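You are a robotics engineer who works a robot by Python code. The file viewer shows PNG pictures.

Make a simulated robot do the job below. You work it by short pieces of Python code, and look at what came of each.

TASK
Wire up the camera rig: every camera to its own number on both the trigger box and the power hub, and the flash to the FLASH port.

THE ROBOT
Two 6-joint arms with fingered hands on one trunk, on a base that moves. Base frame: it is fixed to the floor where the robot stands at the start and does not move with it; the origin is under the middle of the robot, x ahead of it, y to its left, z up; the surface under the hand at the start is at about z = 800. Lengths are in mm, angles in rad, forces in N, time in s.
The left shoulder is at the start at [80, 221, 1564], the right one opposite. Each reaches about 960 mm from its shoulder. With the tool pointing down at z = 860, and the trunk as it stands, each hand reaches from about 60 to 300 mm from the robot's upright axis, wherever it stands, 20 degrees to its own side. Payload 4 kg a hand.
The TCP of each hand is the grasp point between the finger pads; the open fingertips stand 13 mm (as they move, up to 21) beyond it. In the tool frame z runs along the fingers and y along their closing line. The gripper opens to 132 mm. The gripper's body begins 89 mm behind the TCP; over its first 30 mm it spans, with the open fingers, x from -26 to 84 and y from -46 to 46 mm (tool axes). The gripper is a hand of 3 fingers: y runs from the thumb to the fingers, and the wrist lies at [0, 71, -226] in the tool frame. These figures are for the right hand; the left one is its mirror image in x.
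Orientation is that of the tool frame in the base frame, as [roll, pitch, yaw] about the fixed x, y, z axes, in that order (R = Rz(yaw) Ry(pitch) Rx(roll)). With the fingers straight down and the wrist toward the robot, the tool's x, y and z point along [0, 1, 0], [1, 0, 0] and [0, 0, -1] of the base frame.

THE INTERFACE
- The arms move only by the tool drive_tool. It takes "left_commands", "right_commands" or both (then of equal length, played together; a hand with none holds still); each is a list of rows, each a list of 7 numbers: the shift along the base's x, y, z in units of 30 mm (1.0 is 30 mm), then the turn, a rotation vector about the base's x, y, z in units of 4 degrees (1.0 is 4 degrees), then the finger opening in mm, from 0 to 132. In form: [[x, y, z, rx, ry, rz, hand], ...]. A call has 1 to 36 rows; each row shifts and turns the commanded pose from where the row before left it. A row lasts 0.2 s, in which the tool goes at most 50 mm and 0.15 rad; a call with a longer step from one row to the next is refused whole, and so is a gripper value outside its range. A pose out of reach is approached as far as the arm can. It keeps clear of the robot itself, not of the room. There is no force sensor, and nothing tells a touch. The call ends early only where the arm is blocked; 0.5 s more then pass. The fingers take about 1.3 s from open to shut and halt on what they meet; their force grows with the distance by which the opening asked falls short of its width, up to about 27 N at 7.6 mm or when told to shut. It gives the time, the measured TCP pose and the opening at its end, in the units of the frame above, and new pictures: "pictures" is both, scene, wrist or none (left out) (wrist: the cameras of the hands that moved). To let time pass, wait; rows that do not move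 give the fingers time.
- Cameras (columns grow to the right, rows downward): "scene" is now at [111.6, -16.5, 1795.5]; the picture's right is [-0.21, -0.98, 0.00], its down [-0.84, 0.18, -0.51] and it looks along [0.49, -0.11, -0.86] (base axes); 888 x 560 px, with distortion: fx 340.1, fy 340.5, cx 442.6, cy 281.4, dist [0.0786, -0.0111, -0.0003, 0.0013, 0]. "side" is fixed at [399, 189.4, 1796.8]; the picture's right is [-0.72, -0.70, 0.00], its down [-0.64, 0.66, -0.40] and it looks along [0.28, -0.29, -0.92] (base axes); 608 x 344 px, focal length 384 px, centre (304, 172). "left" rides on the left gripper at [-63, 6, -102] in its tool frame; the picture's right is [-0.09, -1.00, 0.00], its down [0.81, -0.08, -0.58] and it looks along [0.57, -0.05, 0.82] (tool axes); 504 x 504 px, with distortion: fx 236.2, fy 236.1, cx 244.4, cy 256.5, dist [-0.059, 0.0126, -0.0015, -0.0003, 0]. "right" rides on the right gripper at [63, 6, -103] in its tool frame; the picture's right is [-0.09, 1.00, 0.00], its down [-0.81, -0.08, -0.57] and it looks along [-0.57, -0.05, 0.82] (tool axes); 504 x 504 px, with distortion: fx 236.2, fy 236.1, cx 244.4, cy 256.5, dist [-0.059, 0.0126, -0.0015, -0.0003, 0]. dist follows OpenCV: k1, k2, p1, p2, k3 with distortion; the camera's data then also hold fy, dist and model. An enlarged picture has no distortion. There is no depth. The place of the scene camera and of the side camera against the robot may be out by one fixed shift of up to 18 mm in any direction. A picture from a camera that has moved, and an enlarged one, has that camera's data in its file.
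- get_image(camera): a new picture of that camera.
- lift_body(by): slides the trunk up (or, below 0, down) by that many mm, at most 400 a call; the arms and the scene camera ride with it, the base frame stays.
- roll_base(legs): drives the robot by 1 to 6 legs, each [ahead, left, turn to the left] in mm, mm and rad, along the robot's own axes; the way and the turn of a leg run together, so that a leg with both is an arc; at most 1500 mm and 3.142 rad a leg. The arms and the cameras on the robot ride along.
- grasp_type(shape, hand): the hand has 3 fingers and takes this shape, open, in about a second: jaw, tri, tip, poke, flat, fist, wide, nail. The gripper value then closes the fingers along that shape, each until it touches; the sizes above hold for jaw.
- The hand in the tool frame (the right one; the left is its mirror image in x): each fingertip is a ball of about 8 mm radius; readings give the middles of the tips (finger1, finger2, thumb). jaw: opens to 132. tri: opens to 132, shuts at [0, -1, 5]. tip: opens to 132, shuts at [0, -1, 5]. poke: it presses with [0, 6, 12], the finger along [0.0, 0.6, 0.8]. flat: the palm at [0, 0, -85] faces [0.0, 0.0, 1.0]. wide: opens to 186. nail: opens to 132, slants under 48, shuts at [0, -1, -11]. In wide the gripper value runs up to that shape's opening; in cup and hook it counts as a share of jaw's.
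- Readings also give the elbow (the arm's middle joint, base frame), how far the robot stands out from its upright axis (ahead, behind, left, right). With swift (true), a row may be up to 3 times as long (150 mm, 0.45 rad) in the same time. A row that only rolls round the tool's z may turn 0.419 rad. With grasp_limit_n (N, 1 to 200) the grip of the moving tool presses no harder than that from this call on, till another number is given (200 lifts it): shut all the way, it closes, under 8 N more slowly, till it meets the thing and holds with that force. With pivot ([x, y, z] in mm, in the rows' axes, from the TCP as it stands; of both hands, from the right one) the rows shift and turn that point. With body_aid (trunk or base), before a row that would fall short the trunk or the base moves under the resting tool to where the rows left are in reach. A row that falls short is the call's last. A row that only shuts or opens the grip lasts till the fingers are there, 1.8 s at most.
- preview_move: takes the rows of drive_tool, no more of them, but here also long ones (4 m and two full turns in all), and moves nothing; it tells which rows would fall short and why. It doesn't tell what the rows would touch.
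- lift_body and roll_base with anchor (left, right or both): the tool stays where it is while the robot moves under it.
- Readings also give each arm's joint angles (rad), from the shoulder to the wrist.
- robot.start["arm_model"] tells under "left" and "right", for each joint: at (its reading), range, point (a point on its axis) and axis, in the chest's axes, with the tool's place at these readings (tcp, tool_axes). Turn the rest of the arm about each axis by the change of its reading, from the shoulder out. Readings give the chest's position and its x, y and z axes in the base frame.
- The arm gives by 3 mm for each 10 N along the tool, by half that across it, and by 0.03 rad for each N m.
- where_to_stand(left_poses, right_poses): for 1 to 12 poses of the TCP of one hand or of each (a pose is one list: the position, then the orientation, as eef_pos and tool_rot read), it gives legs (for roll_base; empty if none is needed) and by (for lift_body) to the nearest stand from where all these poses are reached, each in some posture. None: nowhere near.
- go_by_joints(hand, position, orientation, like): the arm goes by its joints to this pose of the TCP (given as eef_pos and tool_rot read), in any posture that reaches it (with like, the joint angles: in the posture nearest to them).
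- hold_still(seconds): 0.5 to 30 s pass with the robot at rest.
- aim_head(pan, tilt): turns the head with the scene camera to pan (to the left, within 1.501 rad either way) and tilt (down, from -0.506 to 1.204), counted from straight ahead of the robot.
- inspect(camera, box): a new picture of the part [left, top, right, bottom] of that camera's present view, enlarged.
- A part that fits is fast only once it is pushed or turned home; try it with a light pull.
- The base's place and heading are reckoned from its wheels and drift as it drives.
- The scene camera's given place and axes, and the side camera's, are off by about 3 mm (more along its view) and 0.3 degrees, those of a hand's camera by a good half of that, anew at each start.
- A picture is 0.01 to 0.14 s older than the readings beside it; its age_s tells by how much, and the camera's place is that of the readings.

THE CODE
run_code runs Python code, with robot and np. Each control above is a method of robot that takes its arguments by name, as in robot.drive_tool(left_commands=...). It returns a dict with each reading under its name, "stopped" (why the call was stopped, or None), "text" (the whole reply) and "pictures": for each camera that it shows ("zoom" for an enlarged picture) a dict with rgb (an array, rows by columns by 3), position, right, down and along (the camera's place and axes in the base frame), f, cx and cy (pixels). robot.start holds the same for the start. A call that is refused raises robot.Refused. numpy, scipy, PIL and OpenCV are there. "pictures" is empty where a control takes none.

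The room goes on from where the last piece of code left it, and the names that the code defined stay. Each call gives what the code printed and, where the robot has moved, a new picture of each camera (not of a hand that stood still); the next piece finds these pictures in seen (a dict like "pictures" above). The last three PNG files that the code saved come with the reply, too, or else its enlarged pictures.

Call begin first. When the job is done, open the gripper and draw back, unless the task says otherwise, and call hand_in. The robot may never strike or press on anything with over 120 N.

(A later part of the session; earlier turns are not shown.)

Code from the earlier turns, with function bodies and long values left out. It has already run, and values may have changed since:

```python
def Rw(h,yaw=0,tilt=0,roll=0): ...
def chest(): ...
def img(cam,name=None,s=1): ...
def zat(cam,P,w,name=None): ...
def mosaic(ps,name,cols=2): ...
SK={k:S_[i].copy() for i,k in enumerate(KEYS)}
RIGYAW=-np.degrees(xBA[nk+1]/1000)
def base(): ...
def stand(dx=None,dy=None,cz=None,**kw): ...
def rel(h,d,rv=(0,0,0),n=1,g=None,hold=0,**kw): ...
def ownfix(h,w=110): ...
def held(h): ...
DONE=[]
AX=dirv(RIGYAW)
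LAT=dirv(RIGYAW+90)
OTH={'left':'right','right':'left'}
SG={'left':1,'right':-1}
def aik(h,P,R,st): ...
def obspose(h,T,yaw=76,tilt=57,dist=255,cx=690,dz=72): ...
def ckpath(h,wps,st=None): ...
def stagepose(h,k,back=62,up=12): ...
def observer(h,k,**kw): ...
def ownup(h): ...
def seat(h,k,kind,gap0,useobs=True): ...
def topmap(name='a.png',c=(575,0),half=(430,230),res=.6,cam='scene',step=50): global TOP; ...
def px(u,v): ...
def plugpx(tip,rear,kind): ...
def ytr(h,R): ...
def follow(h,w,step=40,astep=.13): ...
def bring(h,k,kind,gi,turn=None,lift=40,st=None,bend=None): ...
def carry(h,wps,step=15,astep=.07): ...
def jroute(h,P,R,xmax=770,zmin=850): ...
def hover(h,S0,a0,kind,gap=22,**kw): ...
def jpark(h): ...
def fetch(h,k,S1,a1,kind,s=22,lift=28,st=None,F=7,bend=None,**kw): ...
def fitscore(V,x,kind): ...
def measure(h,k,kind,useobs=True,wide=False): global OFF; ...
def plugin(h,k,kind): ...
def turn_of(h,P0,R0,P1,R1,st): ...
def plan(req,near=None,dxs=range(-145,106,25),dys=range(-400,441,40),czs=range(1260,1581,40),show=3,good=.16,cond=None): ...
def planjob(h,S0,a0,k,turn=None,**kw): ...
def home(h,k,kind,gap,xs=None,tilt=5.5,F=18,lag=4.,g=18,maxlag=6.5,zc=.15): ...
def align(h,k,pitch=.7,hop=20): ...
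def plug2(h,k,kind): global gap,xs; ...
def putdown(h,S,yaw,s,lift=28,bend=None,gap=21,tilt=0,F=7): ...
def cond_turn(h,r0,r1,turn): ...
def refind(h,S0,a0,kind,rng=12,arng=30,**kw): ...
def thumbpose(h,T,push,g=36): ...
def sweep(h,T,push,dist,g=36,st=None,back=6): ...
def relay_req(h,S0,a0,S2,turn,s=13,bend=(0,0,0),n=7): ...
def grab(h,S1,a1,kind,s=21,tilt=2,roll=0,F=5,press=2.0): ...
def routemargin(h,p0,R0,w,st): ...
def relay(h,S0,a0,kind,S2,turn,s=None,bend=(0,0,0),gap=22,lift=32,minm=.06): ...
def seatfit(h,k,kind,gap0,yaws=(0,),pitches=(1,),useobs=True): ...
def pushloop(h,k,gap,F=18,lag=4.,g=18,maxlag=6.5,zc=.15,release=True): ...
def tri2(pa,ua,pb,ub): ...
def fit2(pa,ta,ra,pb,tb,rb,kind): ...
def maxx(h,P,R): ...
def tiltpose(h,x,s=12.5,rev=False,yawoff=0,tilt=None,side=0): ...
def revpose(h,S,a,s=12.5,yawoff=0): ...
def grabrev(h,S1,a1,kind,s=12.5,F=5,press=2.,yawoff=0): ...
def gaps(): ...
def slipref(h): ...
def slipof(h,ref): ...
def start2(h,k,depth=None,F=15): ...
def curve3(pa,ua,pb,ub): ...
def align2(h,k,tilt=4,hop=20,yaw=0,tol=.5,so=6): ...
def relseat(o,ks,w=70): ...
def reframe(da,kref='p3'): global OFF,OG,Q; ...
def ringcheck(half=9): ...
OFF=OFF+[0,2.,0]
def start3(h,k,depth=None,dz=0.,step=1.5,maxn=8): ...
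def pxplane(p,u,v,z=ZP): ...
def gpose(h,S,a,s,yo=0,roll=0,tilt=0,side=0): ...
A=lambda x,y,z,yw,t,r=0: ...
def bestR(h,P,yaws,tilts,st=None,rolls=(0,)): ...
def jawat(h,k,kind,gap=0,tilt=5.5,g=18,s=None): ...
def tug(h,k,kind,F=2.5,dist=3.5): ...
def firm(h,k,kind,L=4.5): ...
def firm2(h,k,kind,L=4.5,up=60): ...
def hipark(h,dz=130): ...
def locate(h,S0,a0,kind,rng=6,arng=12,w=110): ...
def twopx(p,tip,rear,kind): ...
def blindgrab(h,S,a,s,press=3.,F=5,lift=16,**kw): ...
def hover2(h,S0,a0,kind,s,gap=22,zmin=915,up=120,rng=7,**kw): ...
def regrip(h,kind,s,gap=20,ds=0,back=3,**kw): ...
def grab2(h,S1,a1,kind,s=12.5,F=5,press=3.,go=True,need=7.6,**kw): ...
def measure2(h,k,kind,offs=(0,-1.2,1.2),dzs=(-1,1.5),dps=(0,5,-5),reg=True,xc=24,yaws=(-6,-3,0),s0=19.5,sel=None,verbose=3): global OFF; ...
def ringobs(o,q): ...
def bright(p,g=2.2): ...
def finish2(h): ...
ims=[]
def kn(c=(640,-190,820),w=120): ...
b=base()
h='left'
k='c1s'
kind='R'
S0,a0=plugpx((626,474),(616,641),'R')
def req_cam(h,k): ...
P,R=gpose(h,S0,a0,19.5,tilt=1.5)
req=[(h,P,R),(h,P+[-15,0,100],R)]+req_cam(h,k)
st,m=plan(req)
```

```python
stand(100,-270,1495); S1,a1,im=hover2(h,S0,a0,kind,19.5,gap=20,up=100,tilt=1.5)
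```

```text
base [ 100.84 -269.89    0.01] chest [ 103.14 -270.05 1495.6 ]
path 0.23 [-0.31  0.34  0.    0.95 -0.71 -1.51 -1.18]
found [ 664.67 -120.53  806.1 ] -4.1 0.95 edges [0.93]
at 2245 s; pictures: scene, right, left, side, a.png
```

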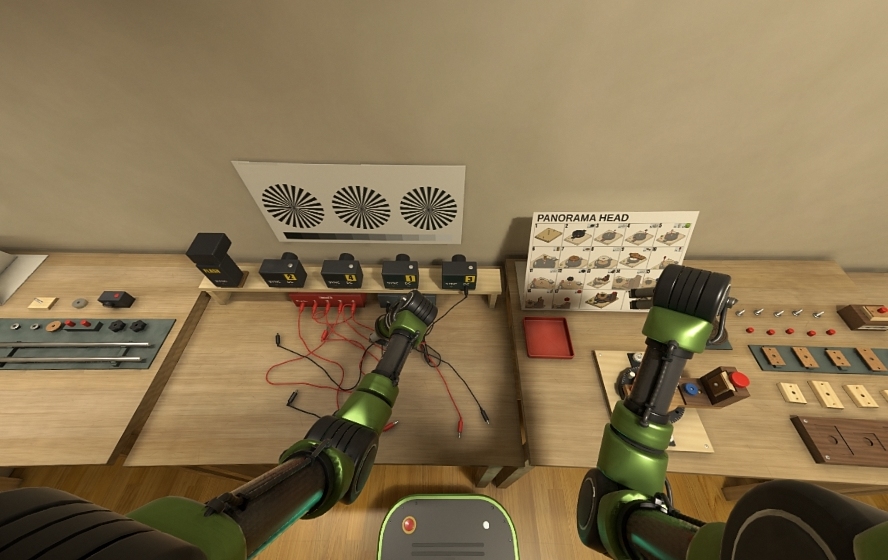

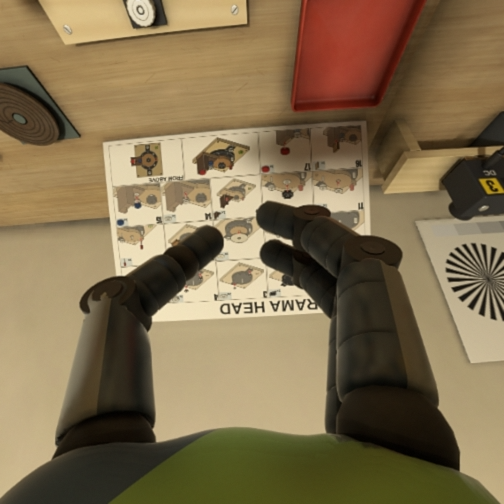

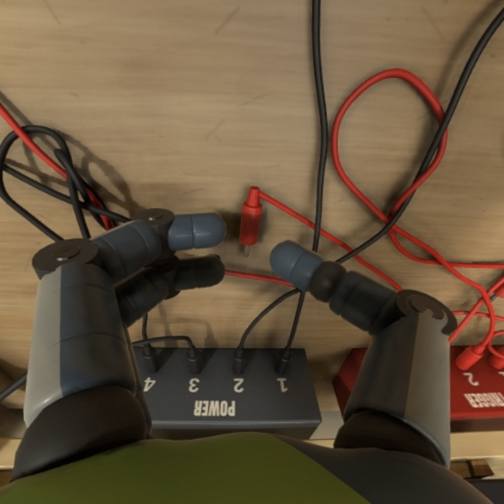

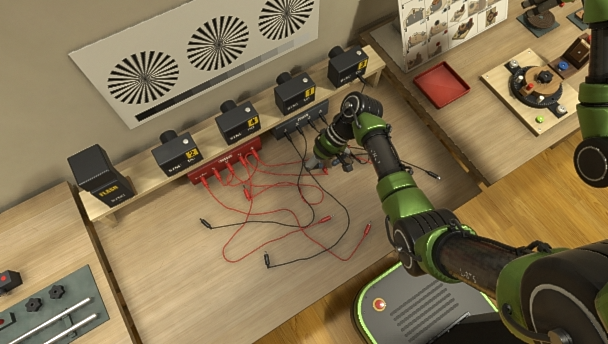

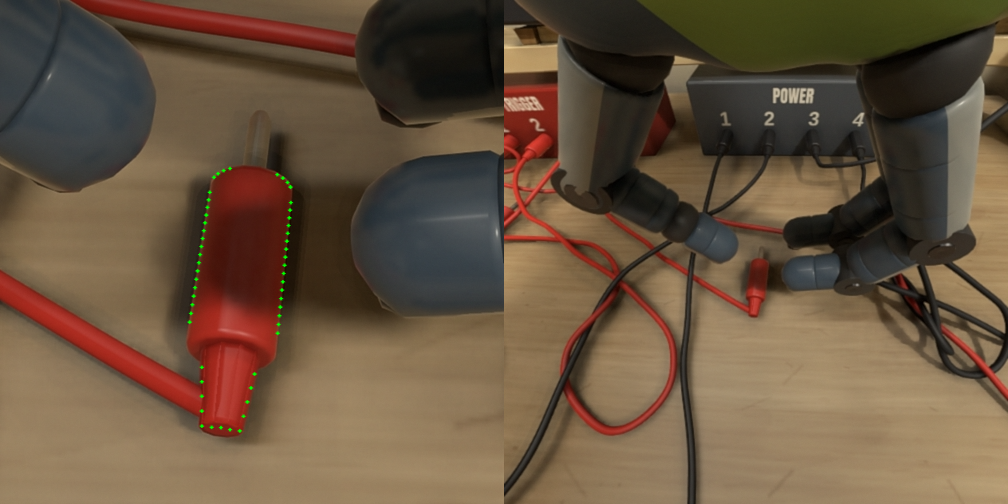

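```python
gi=grab2(h,S1,a1,kind,s=14,tilt=1.5,side=1); mosaic(gi,'a.png',3)
```

```text
grab [ 665.53 -120.58  806.1 ] -4.1 0.95 0.98 [  0.4   -1.29 -13.9 ]
grab [ 665.26 -120.19  806.1 ] -4.0 0.91 0.97 [ 0.48  0.76 -7.  ]
down [ 652.3  -119.41  797.  ]
shut [ 653.09 -120.97  798.3 ] 8.5
gap 7.9
at 2252 s; pictures: scene, left, side, a.png
```

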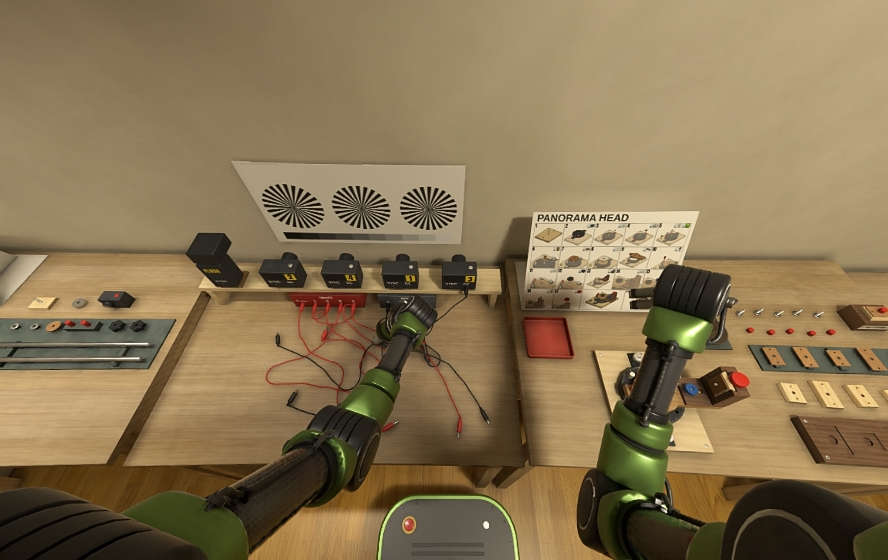

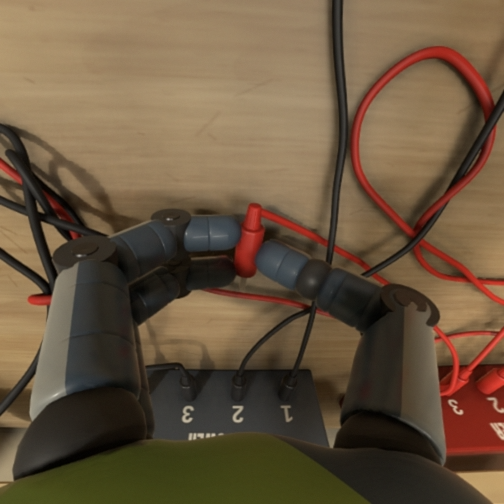

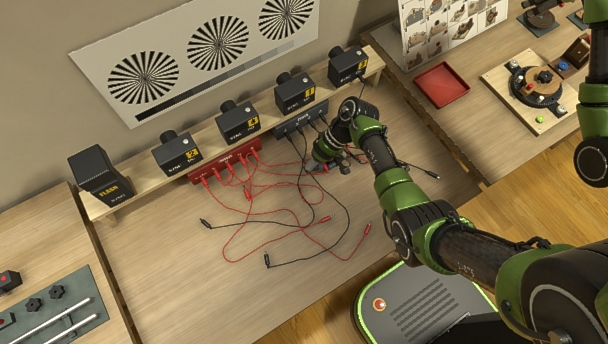

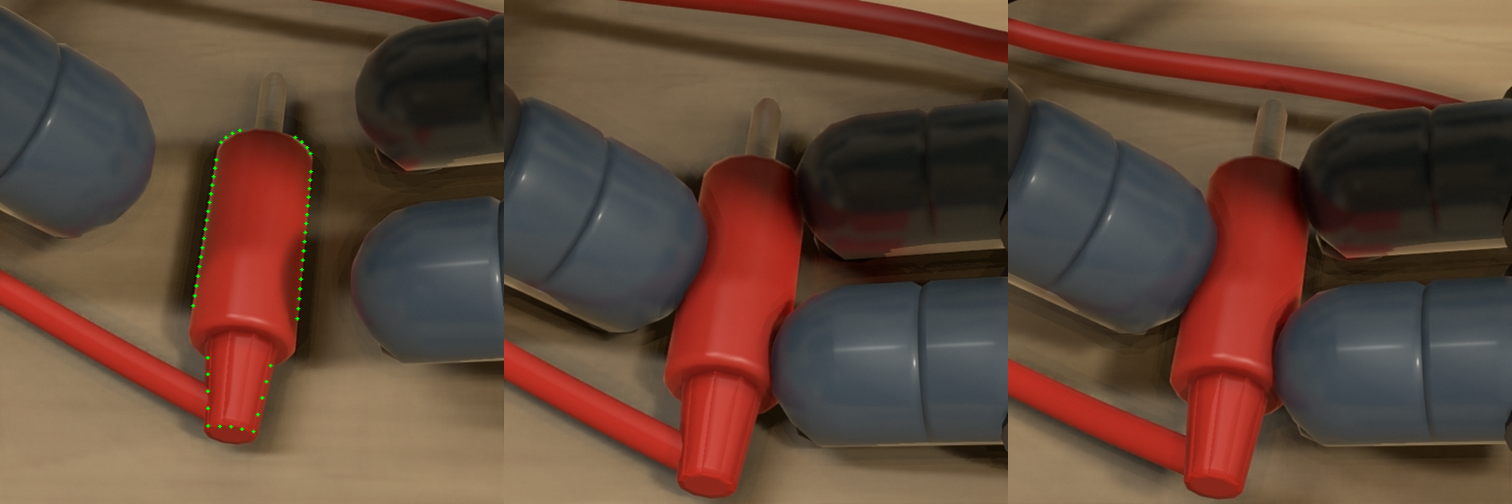

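```python
rel(h,[0,0,0],g=0,grasp_limit_n=6); P,R=stagepose(h,k,up=4,back=30); print(P)
w=[A(660,-122,865,-15,8),A(700,-125,920,-25,12),A(738,-140,950,-30,15),(P,Rw(h,-14,5))]; print(ckpath(h,w))
ok=carry(h,w,step=8); mosaic([img(h),ownfix(h),kn((700,-50,840),150)],'a.png',2)
```

```text
[ 733.61 -115.    923.94]
(0.36, array([-0.25,  0.43,  0.  ,  1.2 , -0.7 , -1.55, -1.55]))
carried to [ 732.99 -116.49  923.8 ] 7.9
at 2260 s; pictures: scene, left, side, a.png
```

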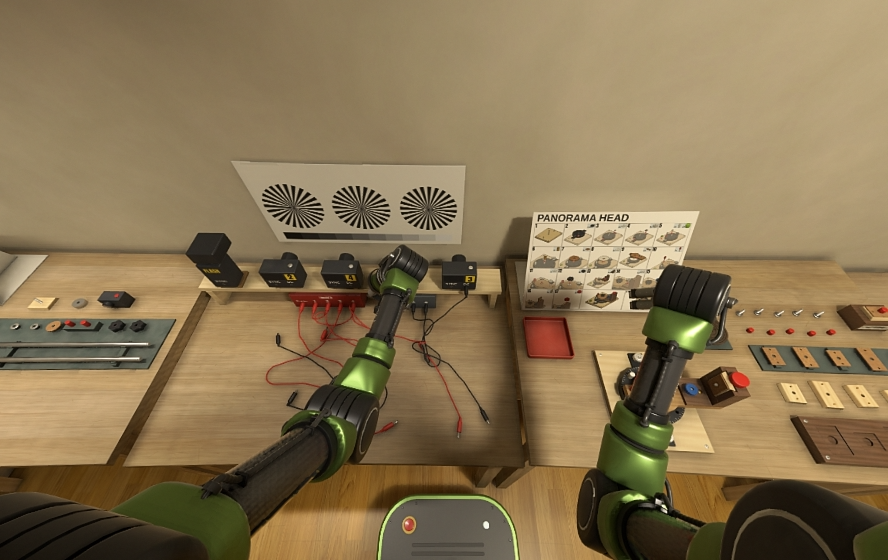

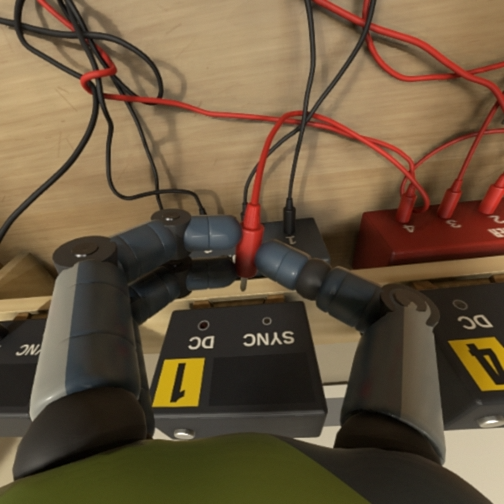

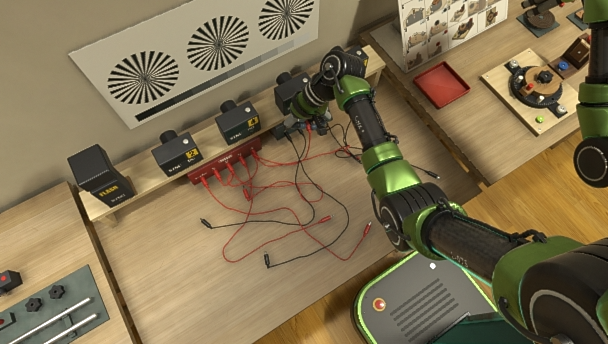

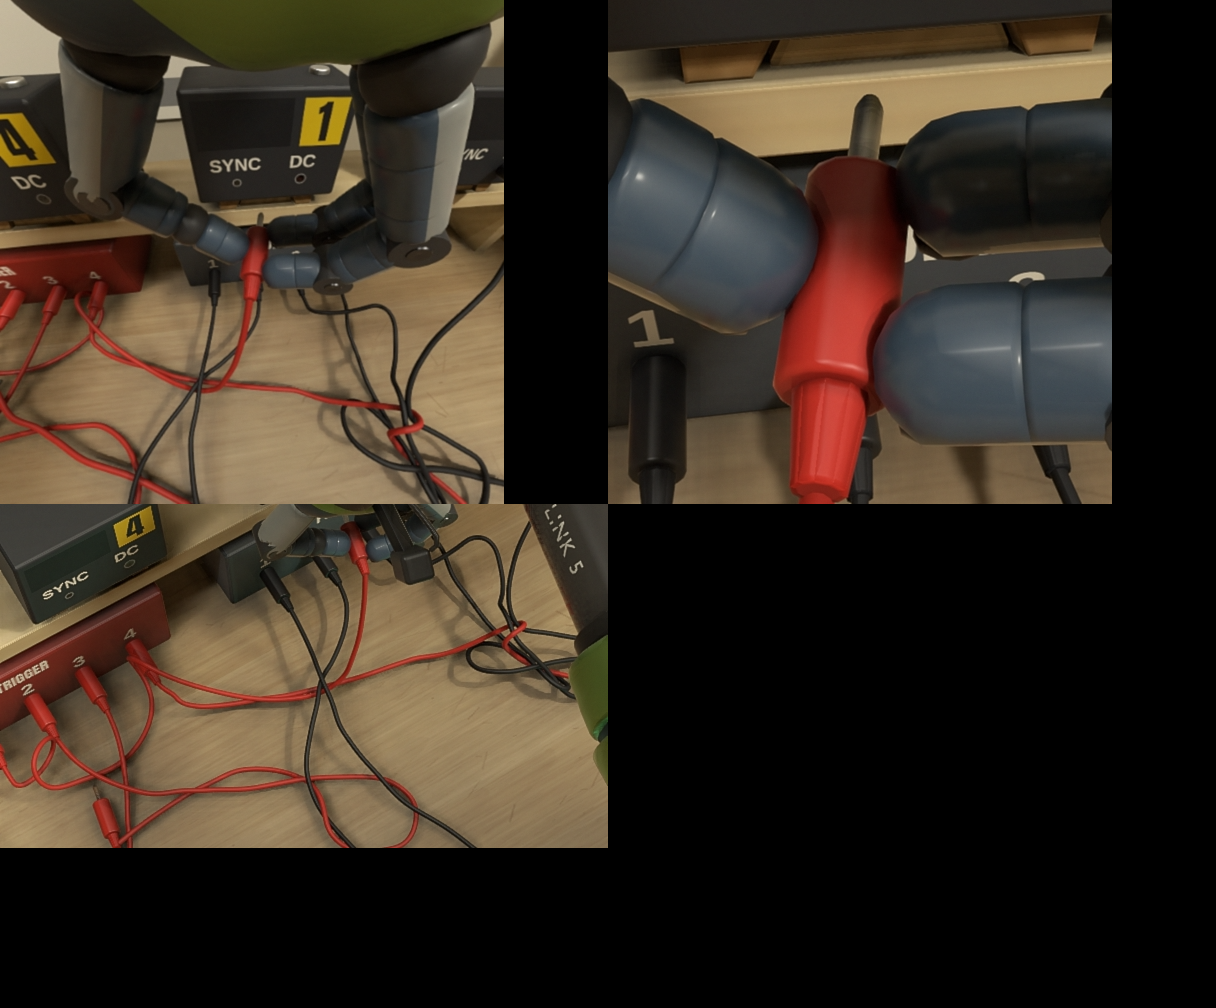

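```python
def midsel(h,kind):
    t=1 if h=='left' else -1
    return [('pin',4,10.5) if kind=='R' else ('pin',5,7),('tip',),('front',[-58,-46,-34,34,46,58]),('body',-t,-.5,-2),('body',t,-8.5,-14.5),('body',-t,-20,-24),('relend',[0,-25*t,-50*t]),('rel',-t)]
observer(h,k,dz=80,cx=700); ims=measure2(h,k,kind,s0=14,xc=21,yaws=(-3,0),sel=midsel(h,kind)); mosaic([img('right')]+ims,'a.png',3)
```

```text
obs path 0.17
reg [-1.72  3.21  0.  ] ['c1s', 'c1d', 'c4d'] [-1.6   3.01 -0.45] ['c1s', 'c1d']
in hand [13.01  0.6  -7.02] tip [26.7   1.   -7.19] [-16.05   5.52] q 0.95 [0.94 0.94] 0
in hand [13.02  0.61 -7.01] tip [26.72  1.01 -7.16] [-16.05   5.46] q 0.90 [0.94 0.94] 0
in hand [12.85  0.63 -7.22] tip [26.54  1.02 -7.3 ] [-16.02   5.16] q 0.91 [0.93 0.93] 0
at 2265 s; pictures: scene, right, side, a.png
```

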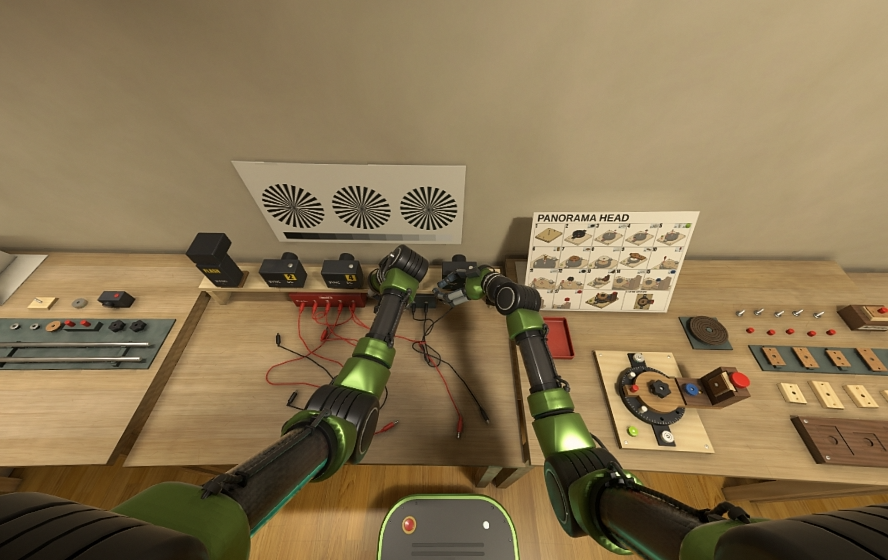

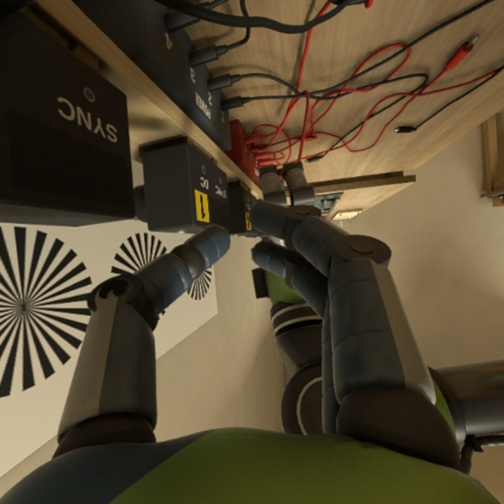

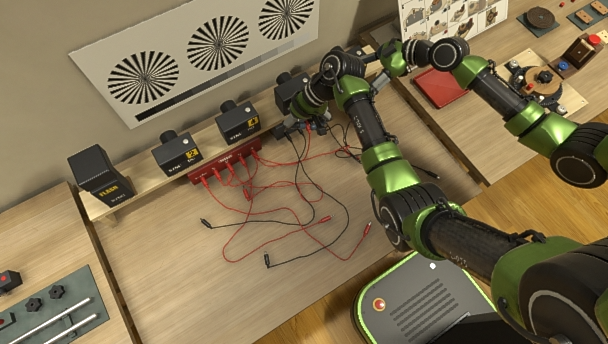

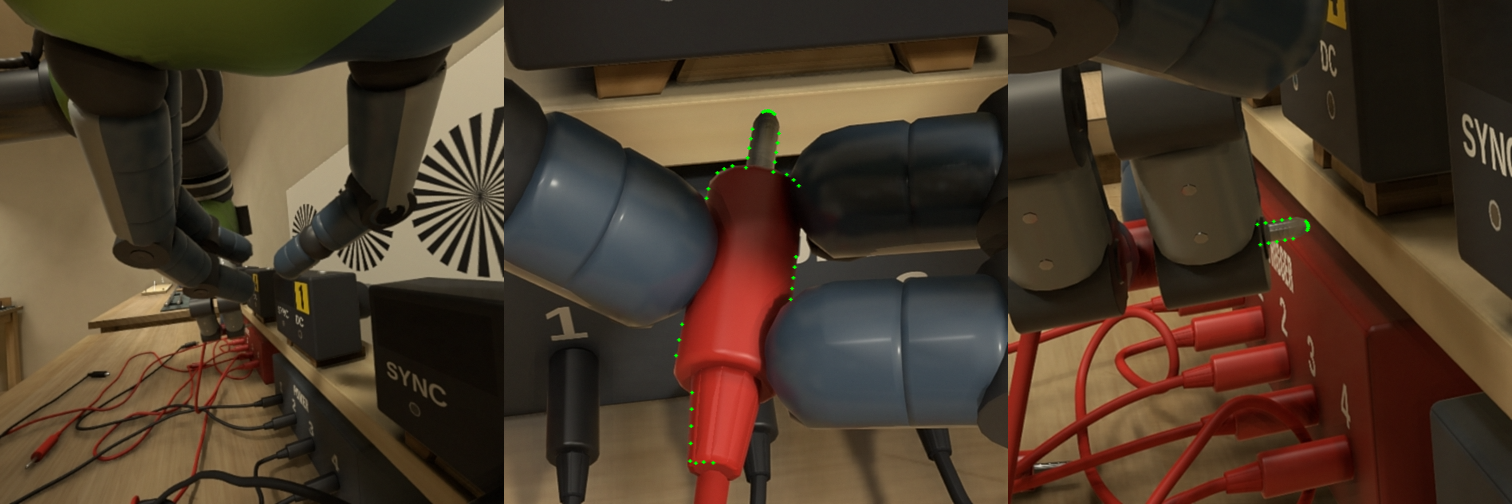

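```python
ok=align2(h,k,tilt=3,hop=0,yaw=-3,tol=.4)
if ok and held(h):
    dp,sl,lag,ims=start3(h,k,depth=5.6,dz=.1); mosaic(ims+[zat('right',SK[k]-OFF-10*AX,84)],'a.png',2)
```

```text
align [-39.4  -10.33   6.52] [-16.05   5.52] [ 0.26  1.79 12.25] hand [-2.1  3.  -0.3]
servo [-7.76  0.93  0.37] [-3.76  4.16] ['c1s']
servo [-6.31  0.54 -0.05] [-3.81  4.16] ['c1s']
servo [-6.28 -0.75 -0.09] [-3.78  4.16] ['c1s']
servo [-7.25  0.11  0.26] [-3.77  4.12] ['c1s']
depth/slip/lag 1.8/s0.1/l-0.4 4.0/s0.1/l-1.1 3.2/s0.3/l1.0 4.7/s1.0/l0.4 4.2/s2.8/l0.6 gap 6.7
at 2276 s; pictures: scene, left, side, a.png
```

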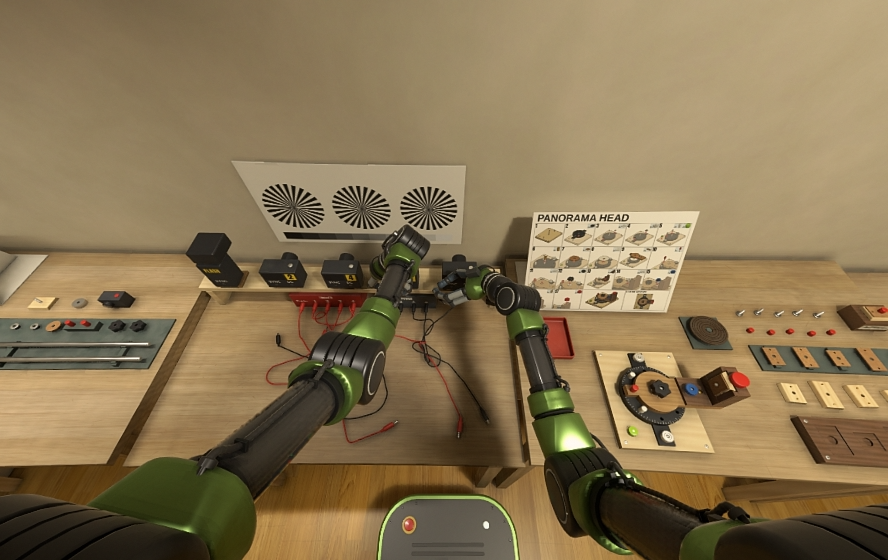

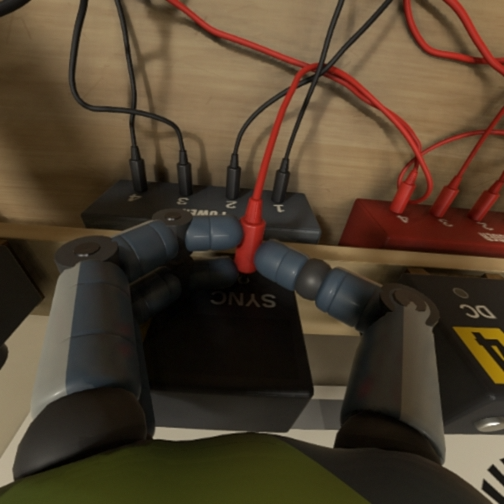

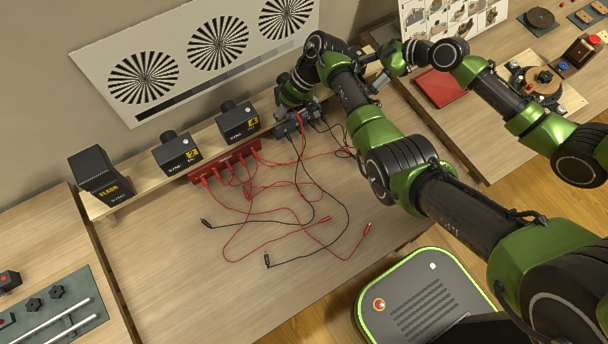

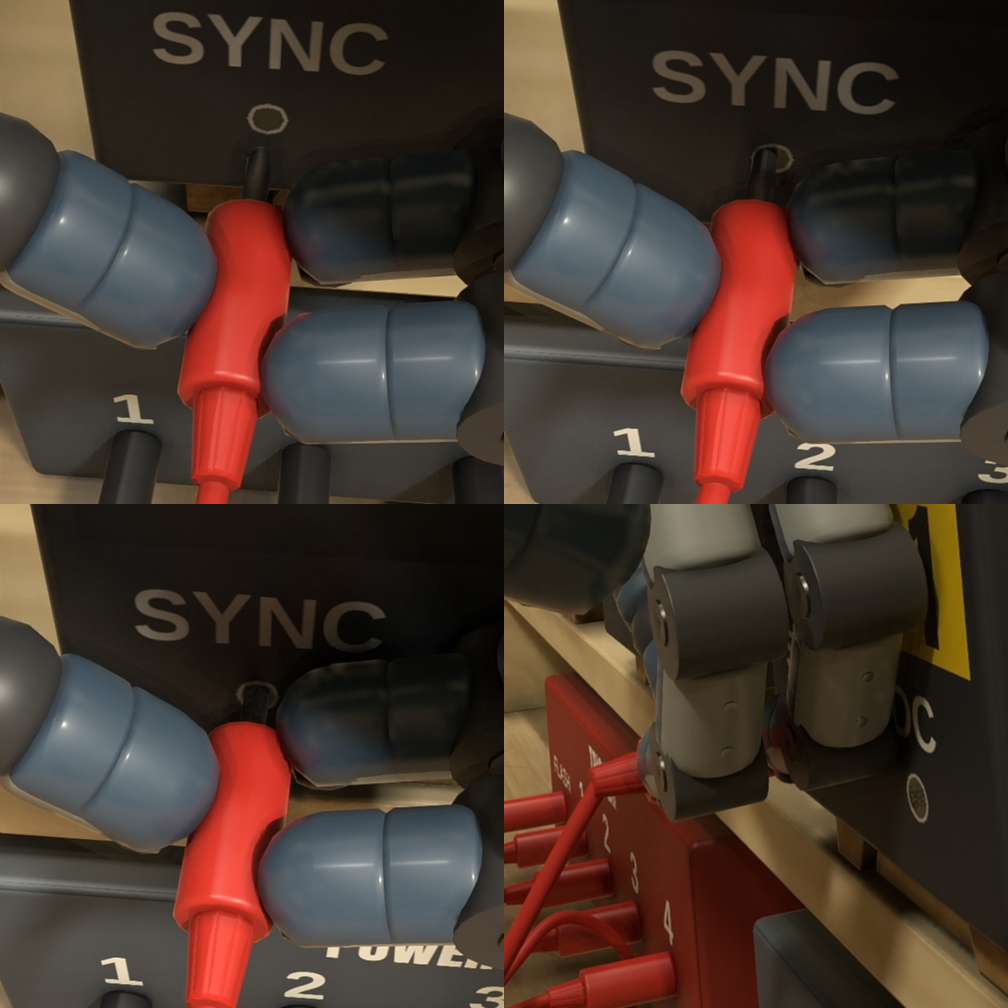

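```python
rel(h,[0,0,0],g=15,hold=2); a=ownup(h); rel(h,-9*AX,n=3,hold=3); b=ownup(h)
gap,xs,im2=seatfit(h,k,kind,9,yaws=(-3,),pitches=(3,8),useobs=False); mosaic([a,b,im2[0],zat('right',SK[k]-OFF-20*AX,84)],'a.png',2)
```

```text
seat c1s gap 10.9 lat 1.1 z -0.7 angles [-3.14  3.18] tip [2.78 0.46 0.03] q 0.96 sc 0.98 ['c4d'] None
at 2279 s; pictures: scene, left, side, a.png
```

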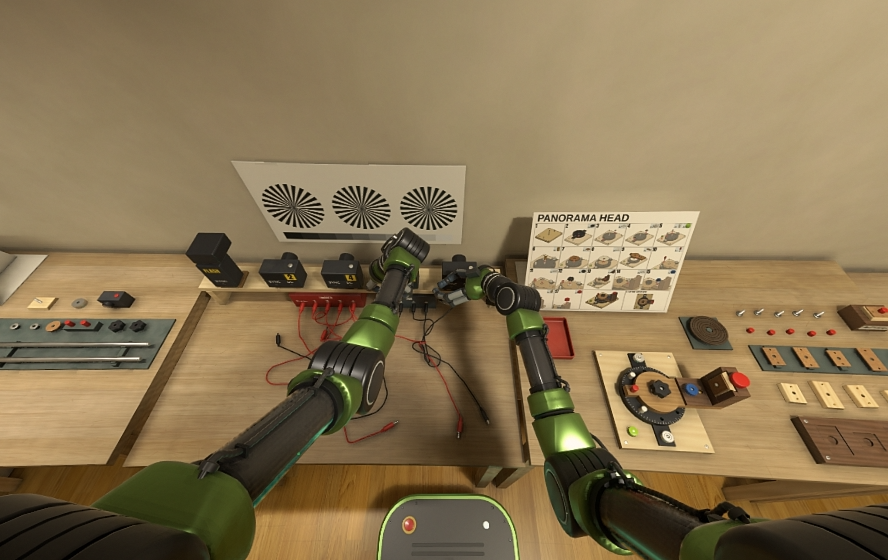

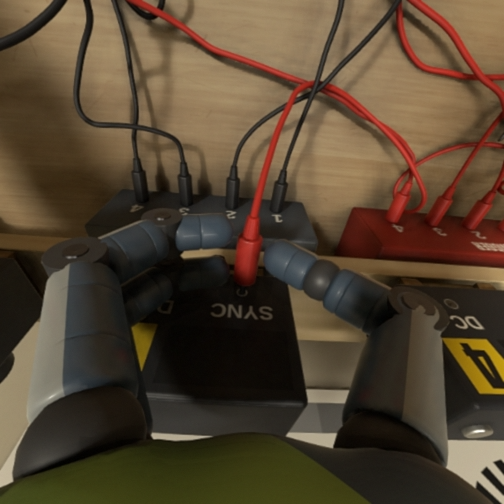

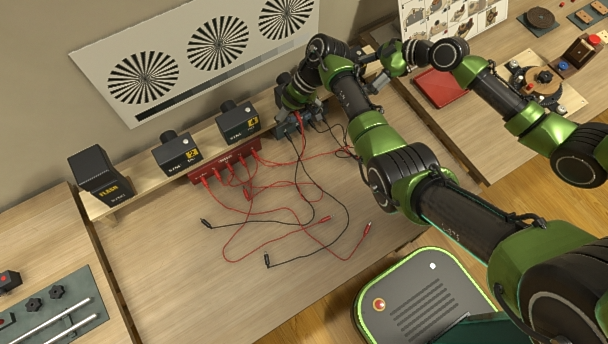

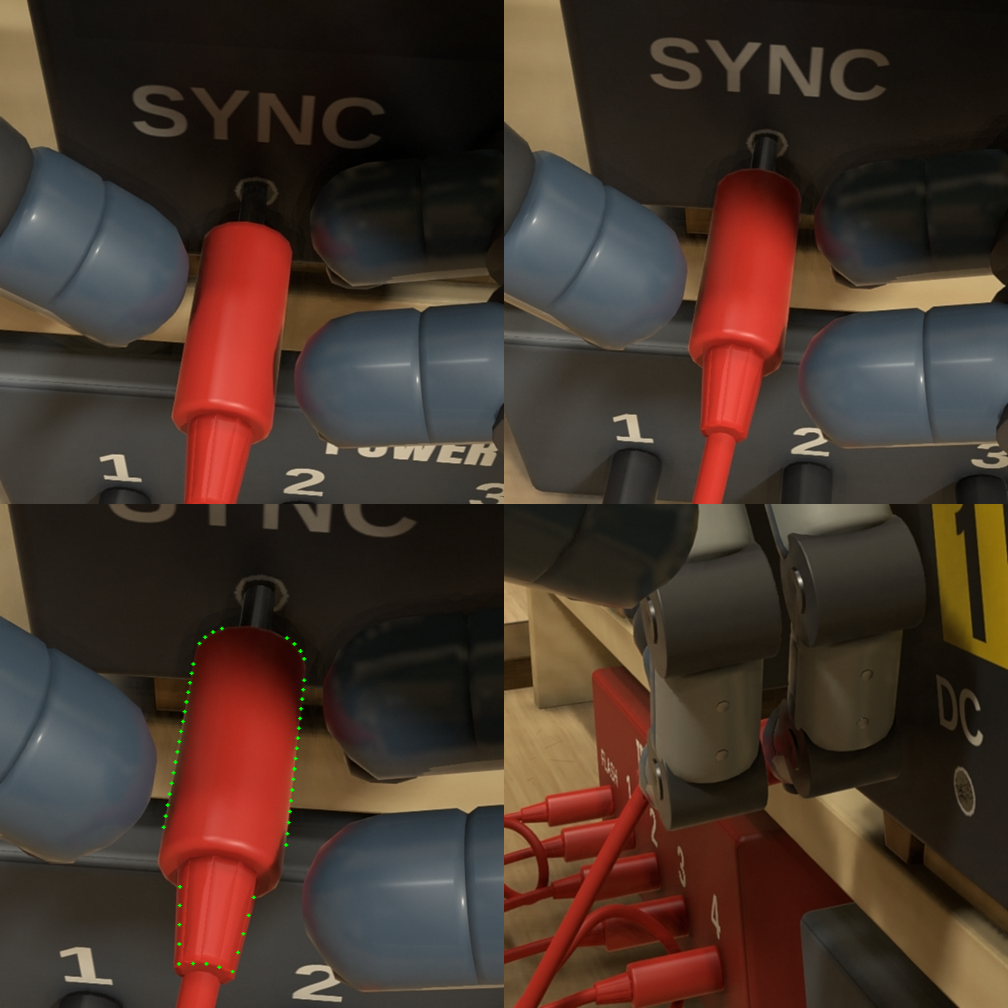

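```python
rel(h,[0,0,0],g=18,hold=1); rel(h,[0,0,22]-3*AX,n=3); rel(h,[0,0,10]-28*AX,n=2,hold=3)
gap,xs,im2=seatfit(h,k,kind,10,yaws=(-2,),pitches=(3,7)); e=xs[:3]-SK[k]
if 6<gap<12.3 and abs(e[2])<2 and abs(e@LAT)<2:
    im3=home(h,k,kind,gap,xs); gap,xs,im4=seat(h,k,kind,0); mosaic(im2+im3+im4,'a.png',3)
else: mosaic(im2,'a.png')
```

```text
seat c1s gap 9.0 lat 1.3 z -1.6 angles [-3.16  5.53] tip [ 4.67  0.71 -0.3 ] q 0.97 sc 1.94 [] ['c1d']
regrip error [-0.04  0.49  0.62] [ 0.01 -1.9  -0.11] droop [ 0.02  1.35 -3.18]
push 6.0:[4.7, -0.3, 2.2] 11.3:[8.5, 0.7, 0.7] 13.5:[10.6, 0.0, 0.1] gap was 8.3 7.9
seat c1s gap -0.7 lat 1.1 z -0.4 angles [-0.9  -0.81] q 0.96 [] ['c1d']
at 2310 s; pictures: scene, left, side, a.png
```

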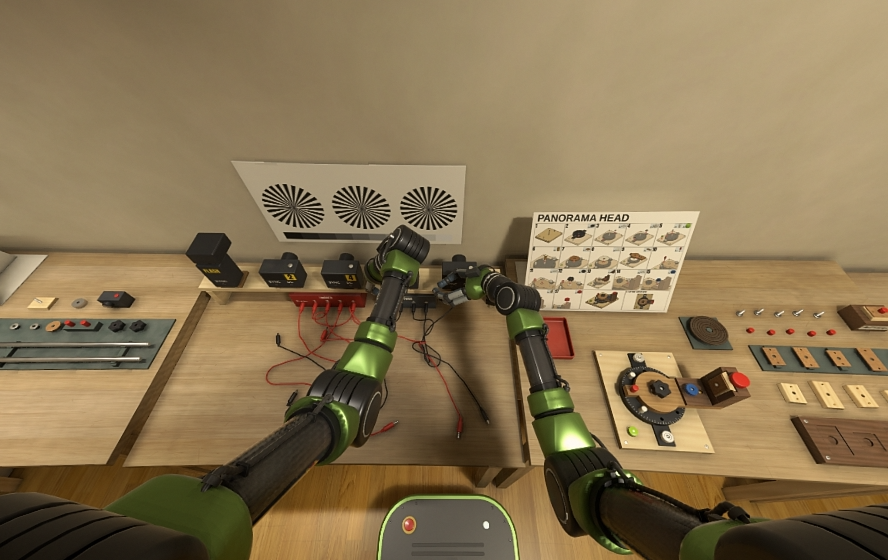

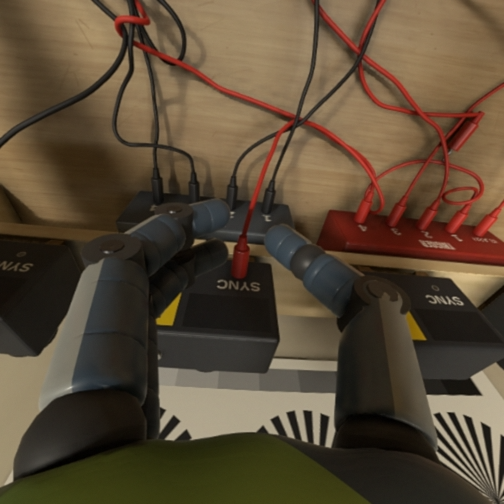

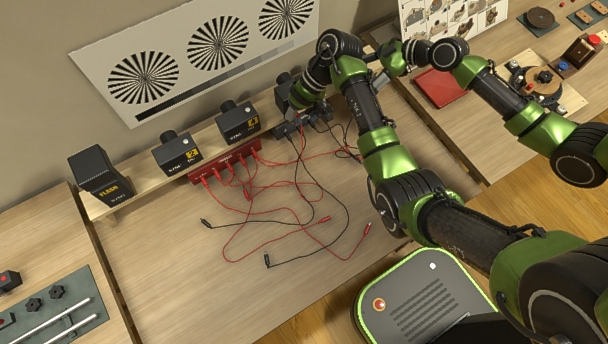

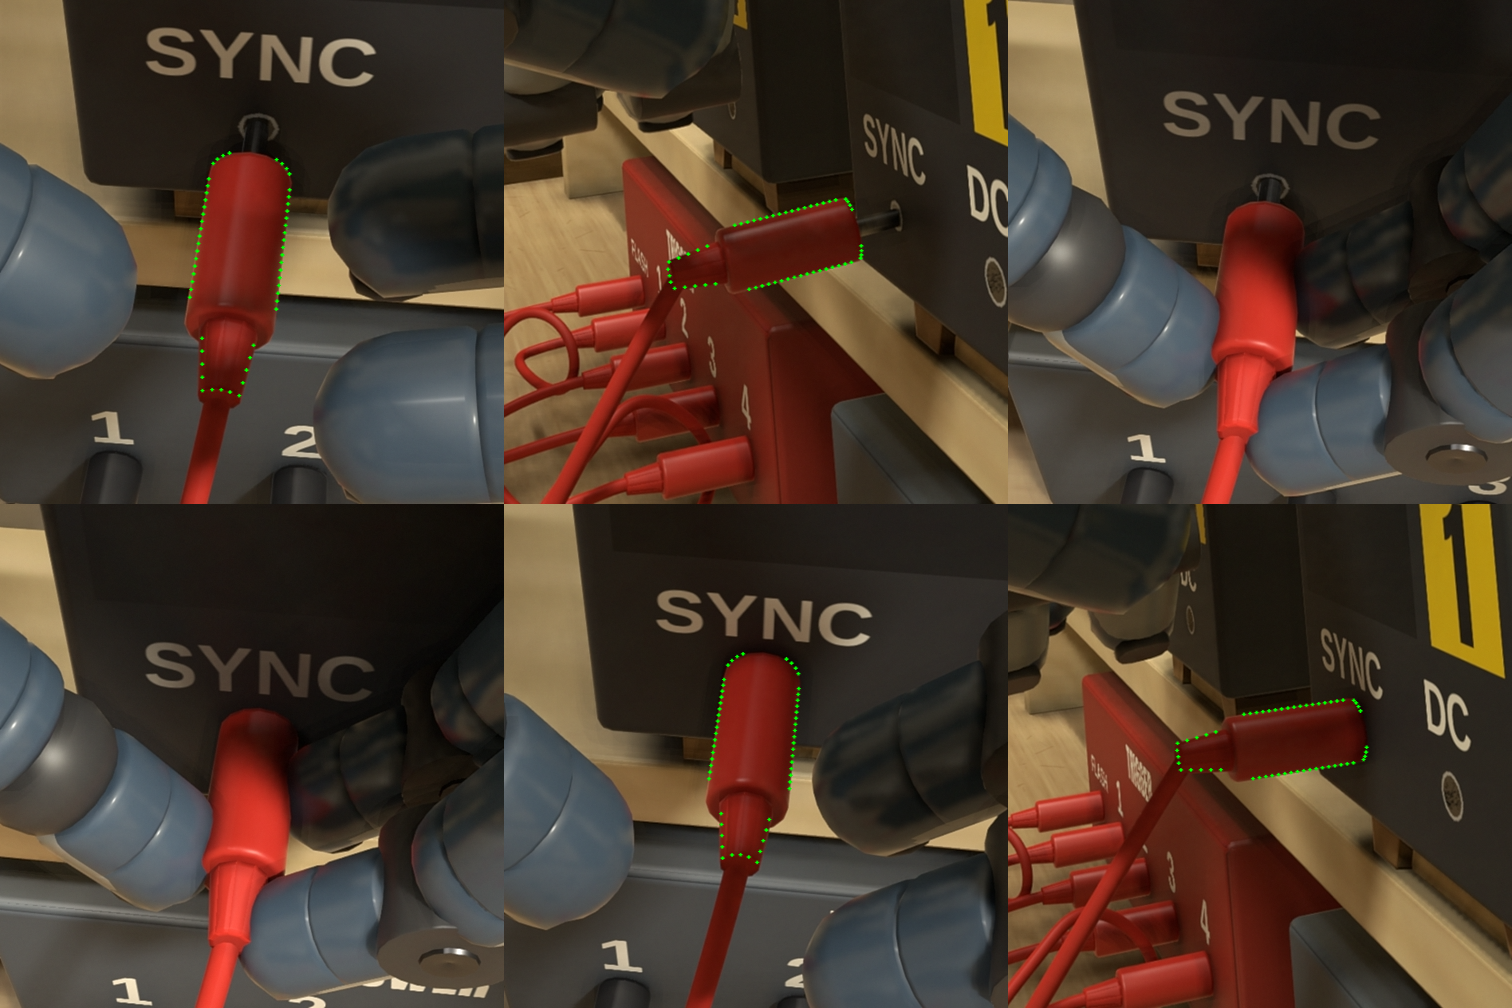

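```python
DONE.append('c1s'); finish2('left')
print(base(),chest()[0]); topmap('a.png')
```

```text
[ 100.84 -269.89    0.01] [ 102.98 -271.53 1495.2 ]
at 2319 s; pictures: scene, right, left, side, a.png
```

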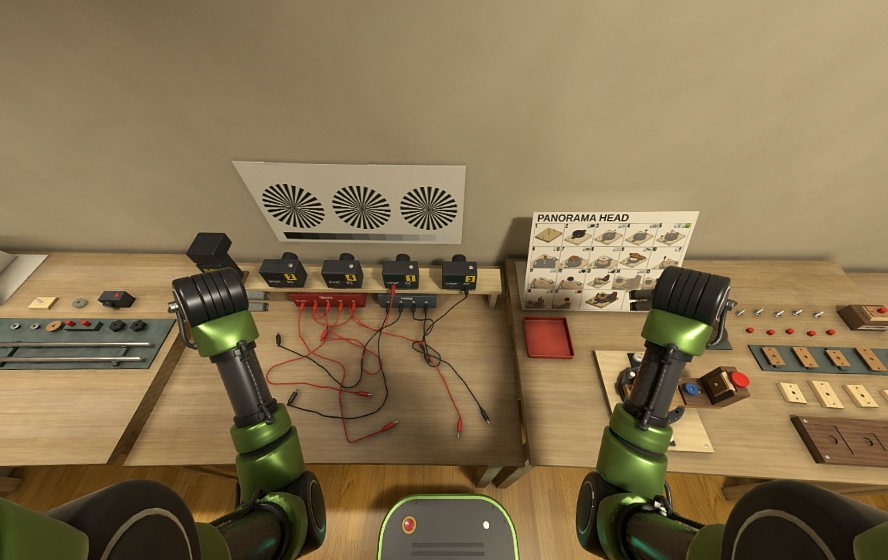

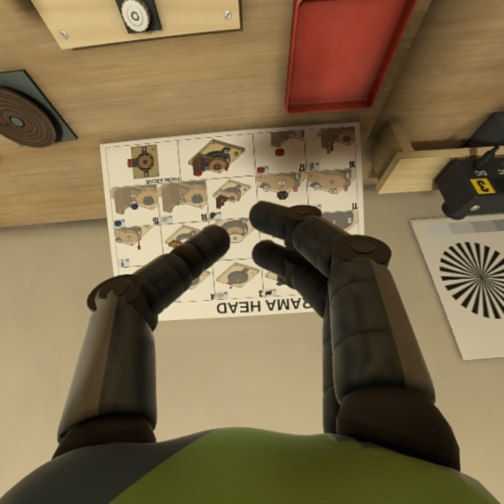

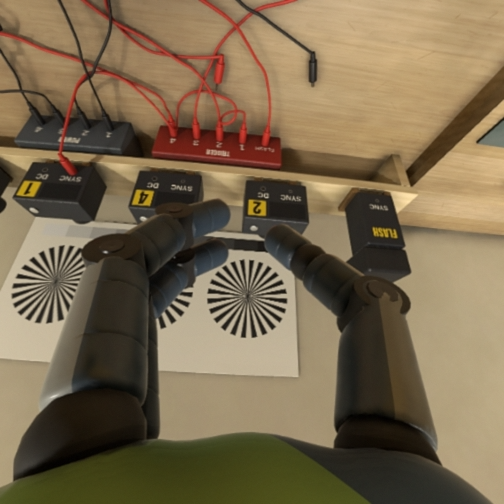

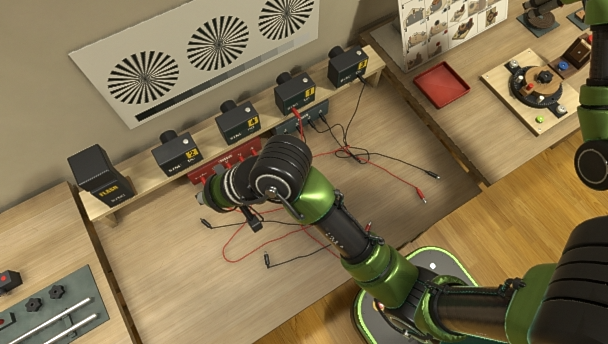

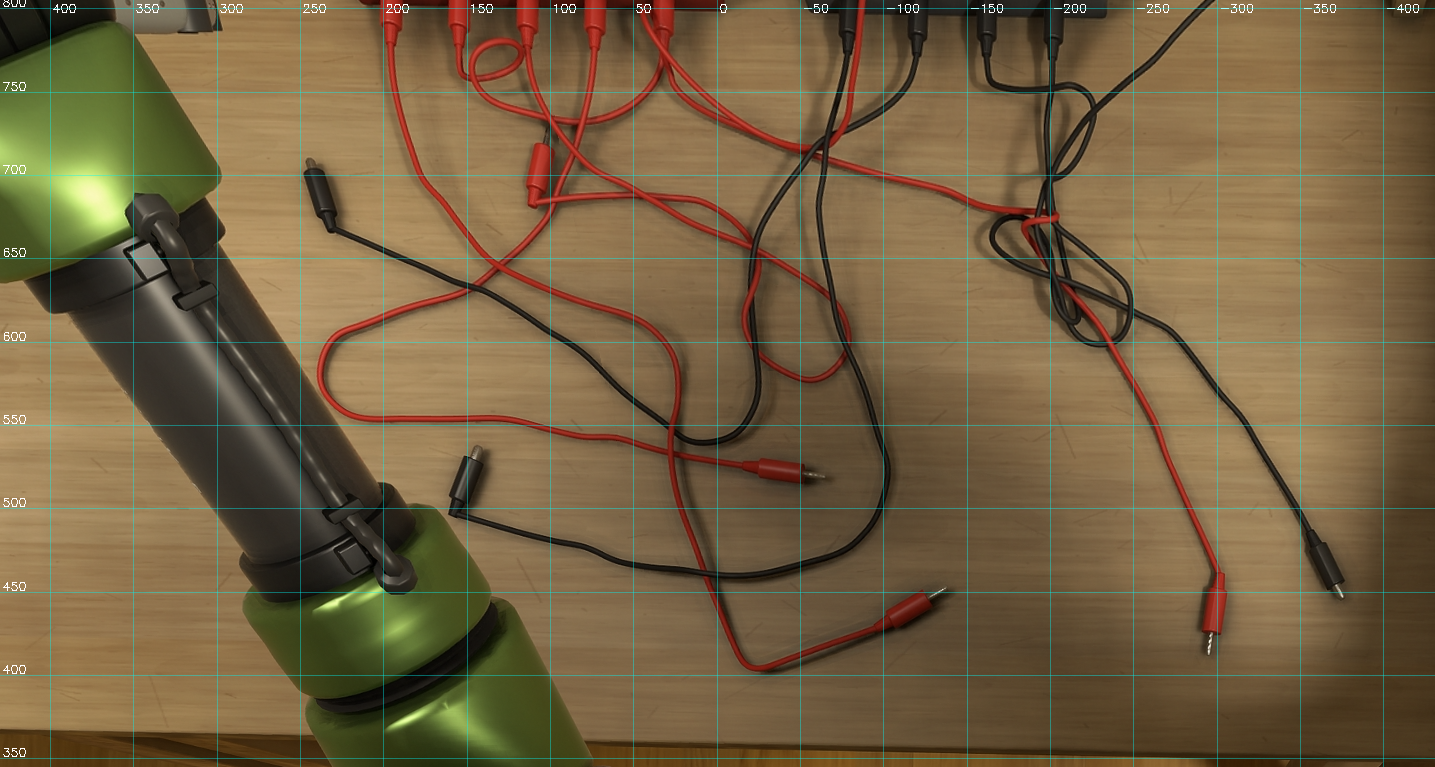

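```python
mosaic([zat('scene',np.array([660,-200,815.]),60),zat('side',np.array([660,-200,815.]),60)],'a.png')
```

```text
at 2319 s; pictures: a.png
```

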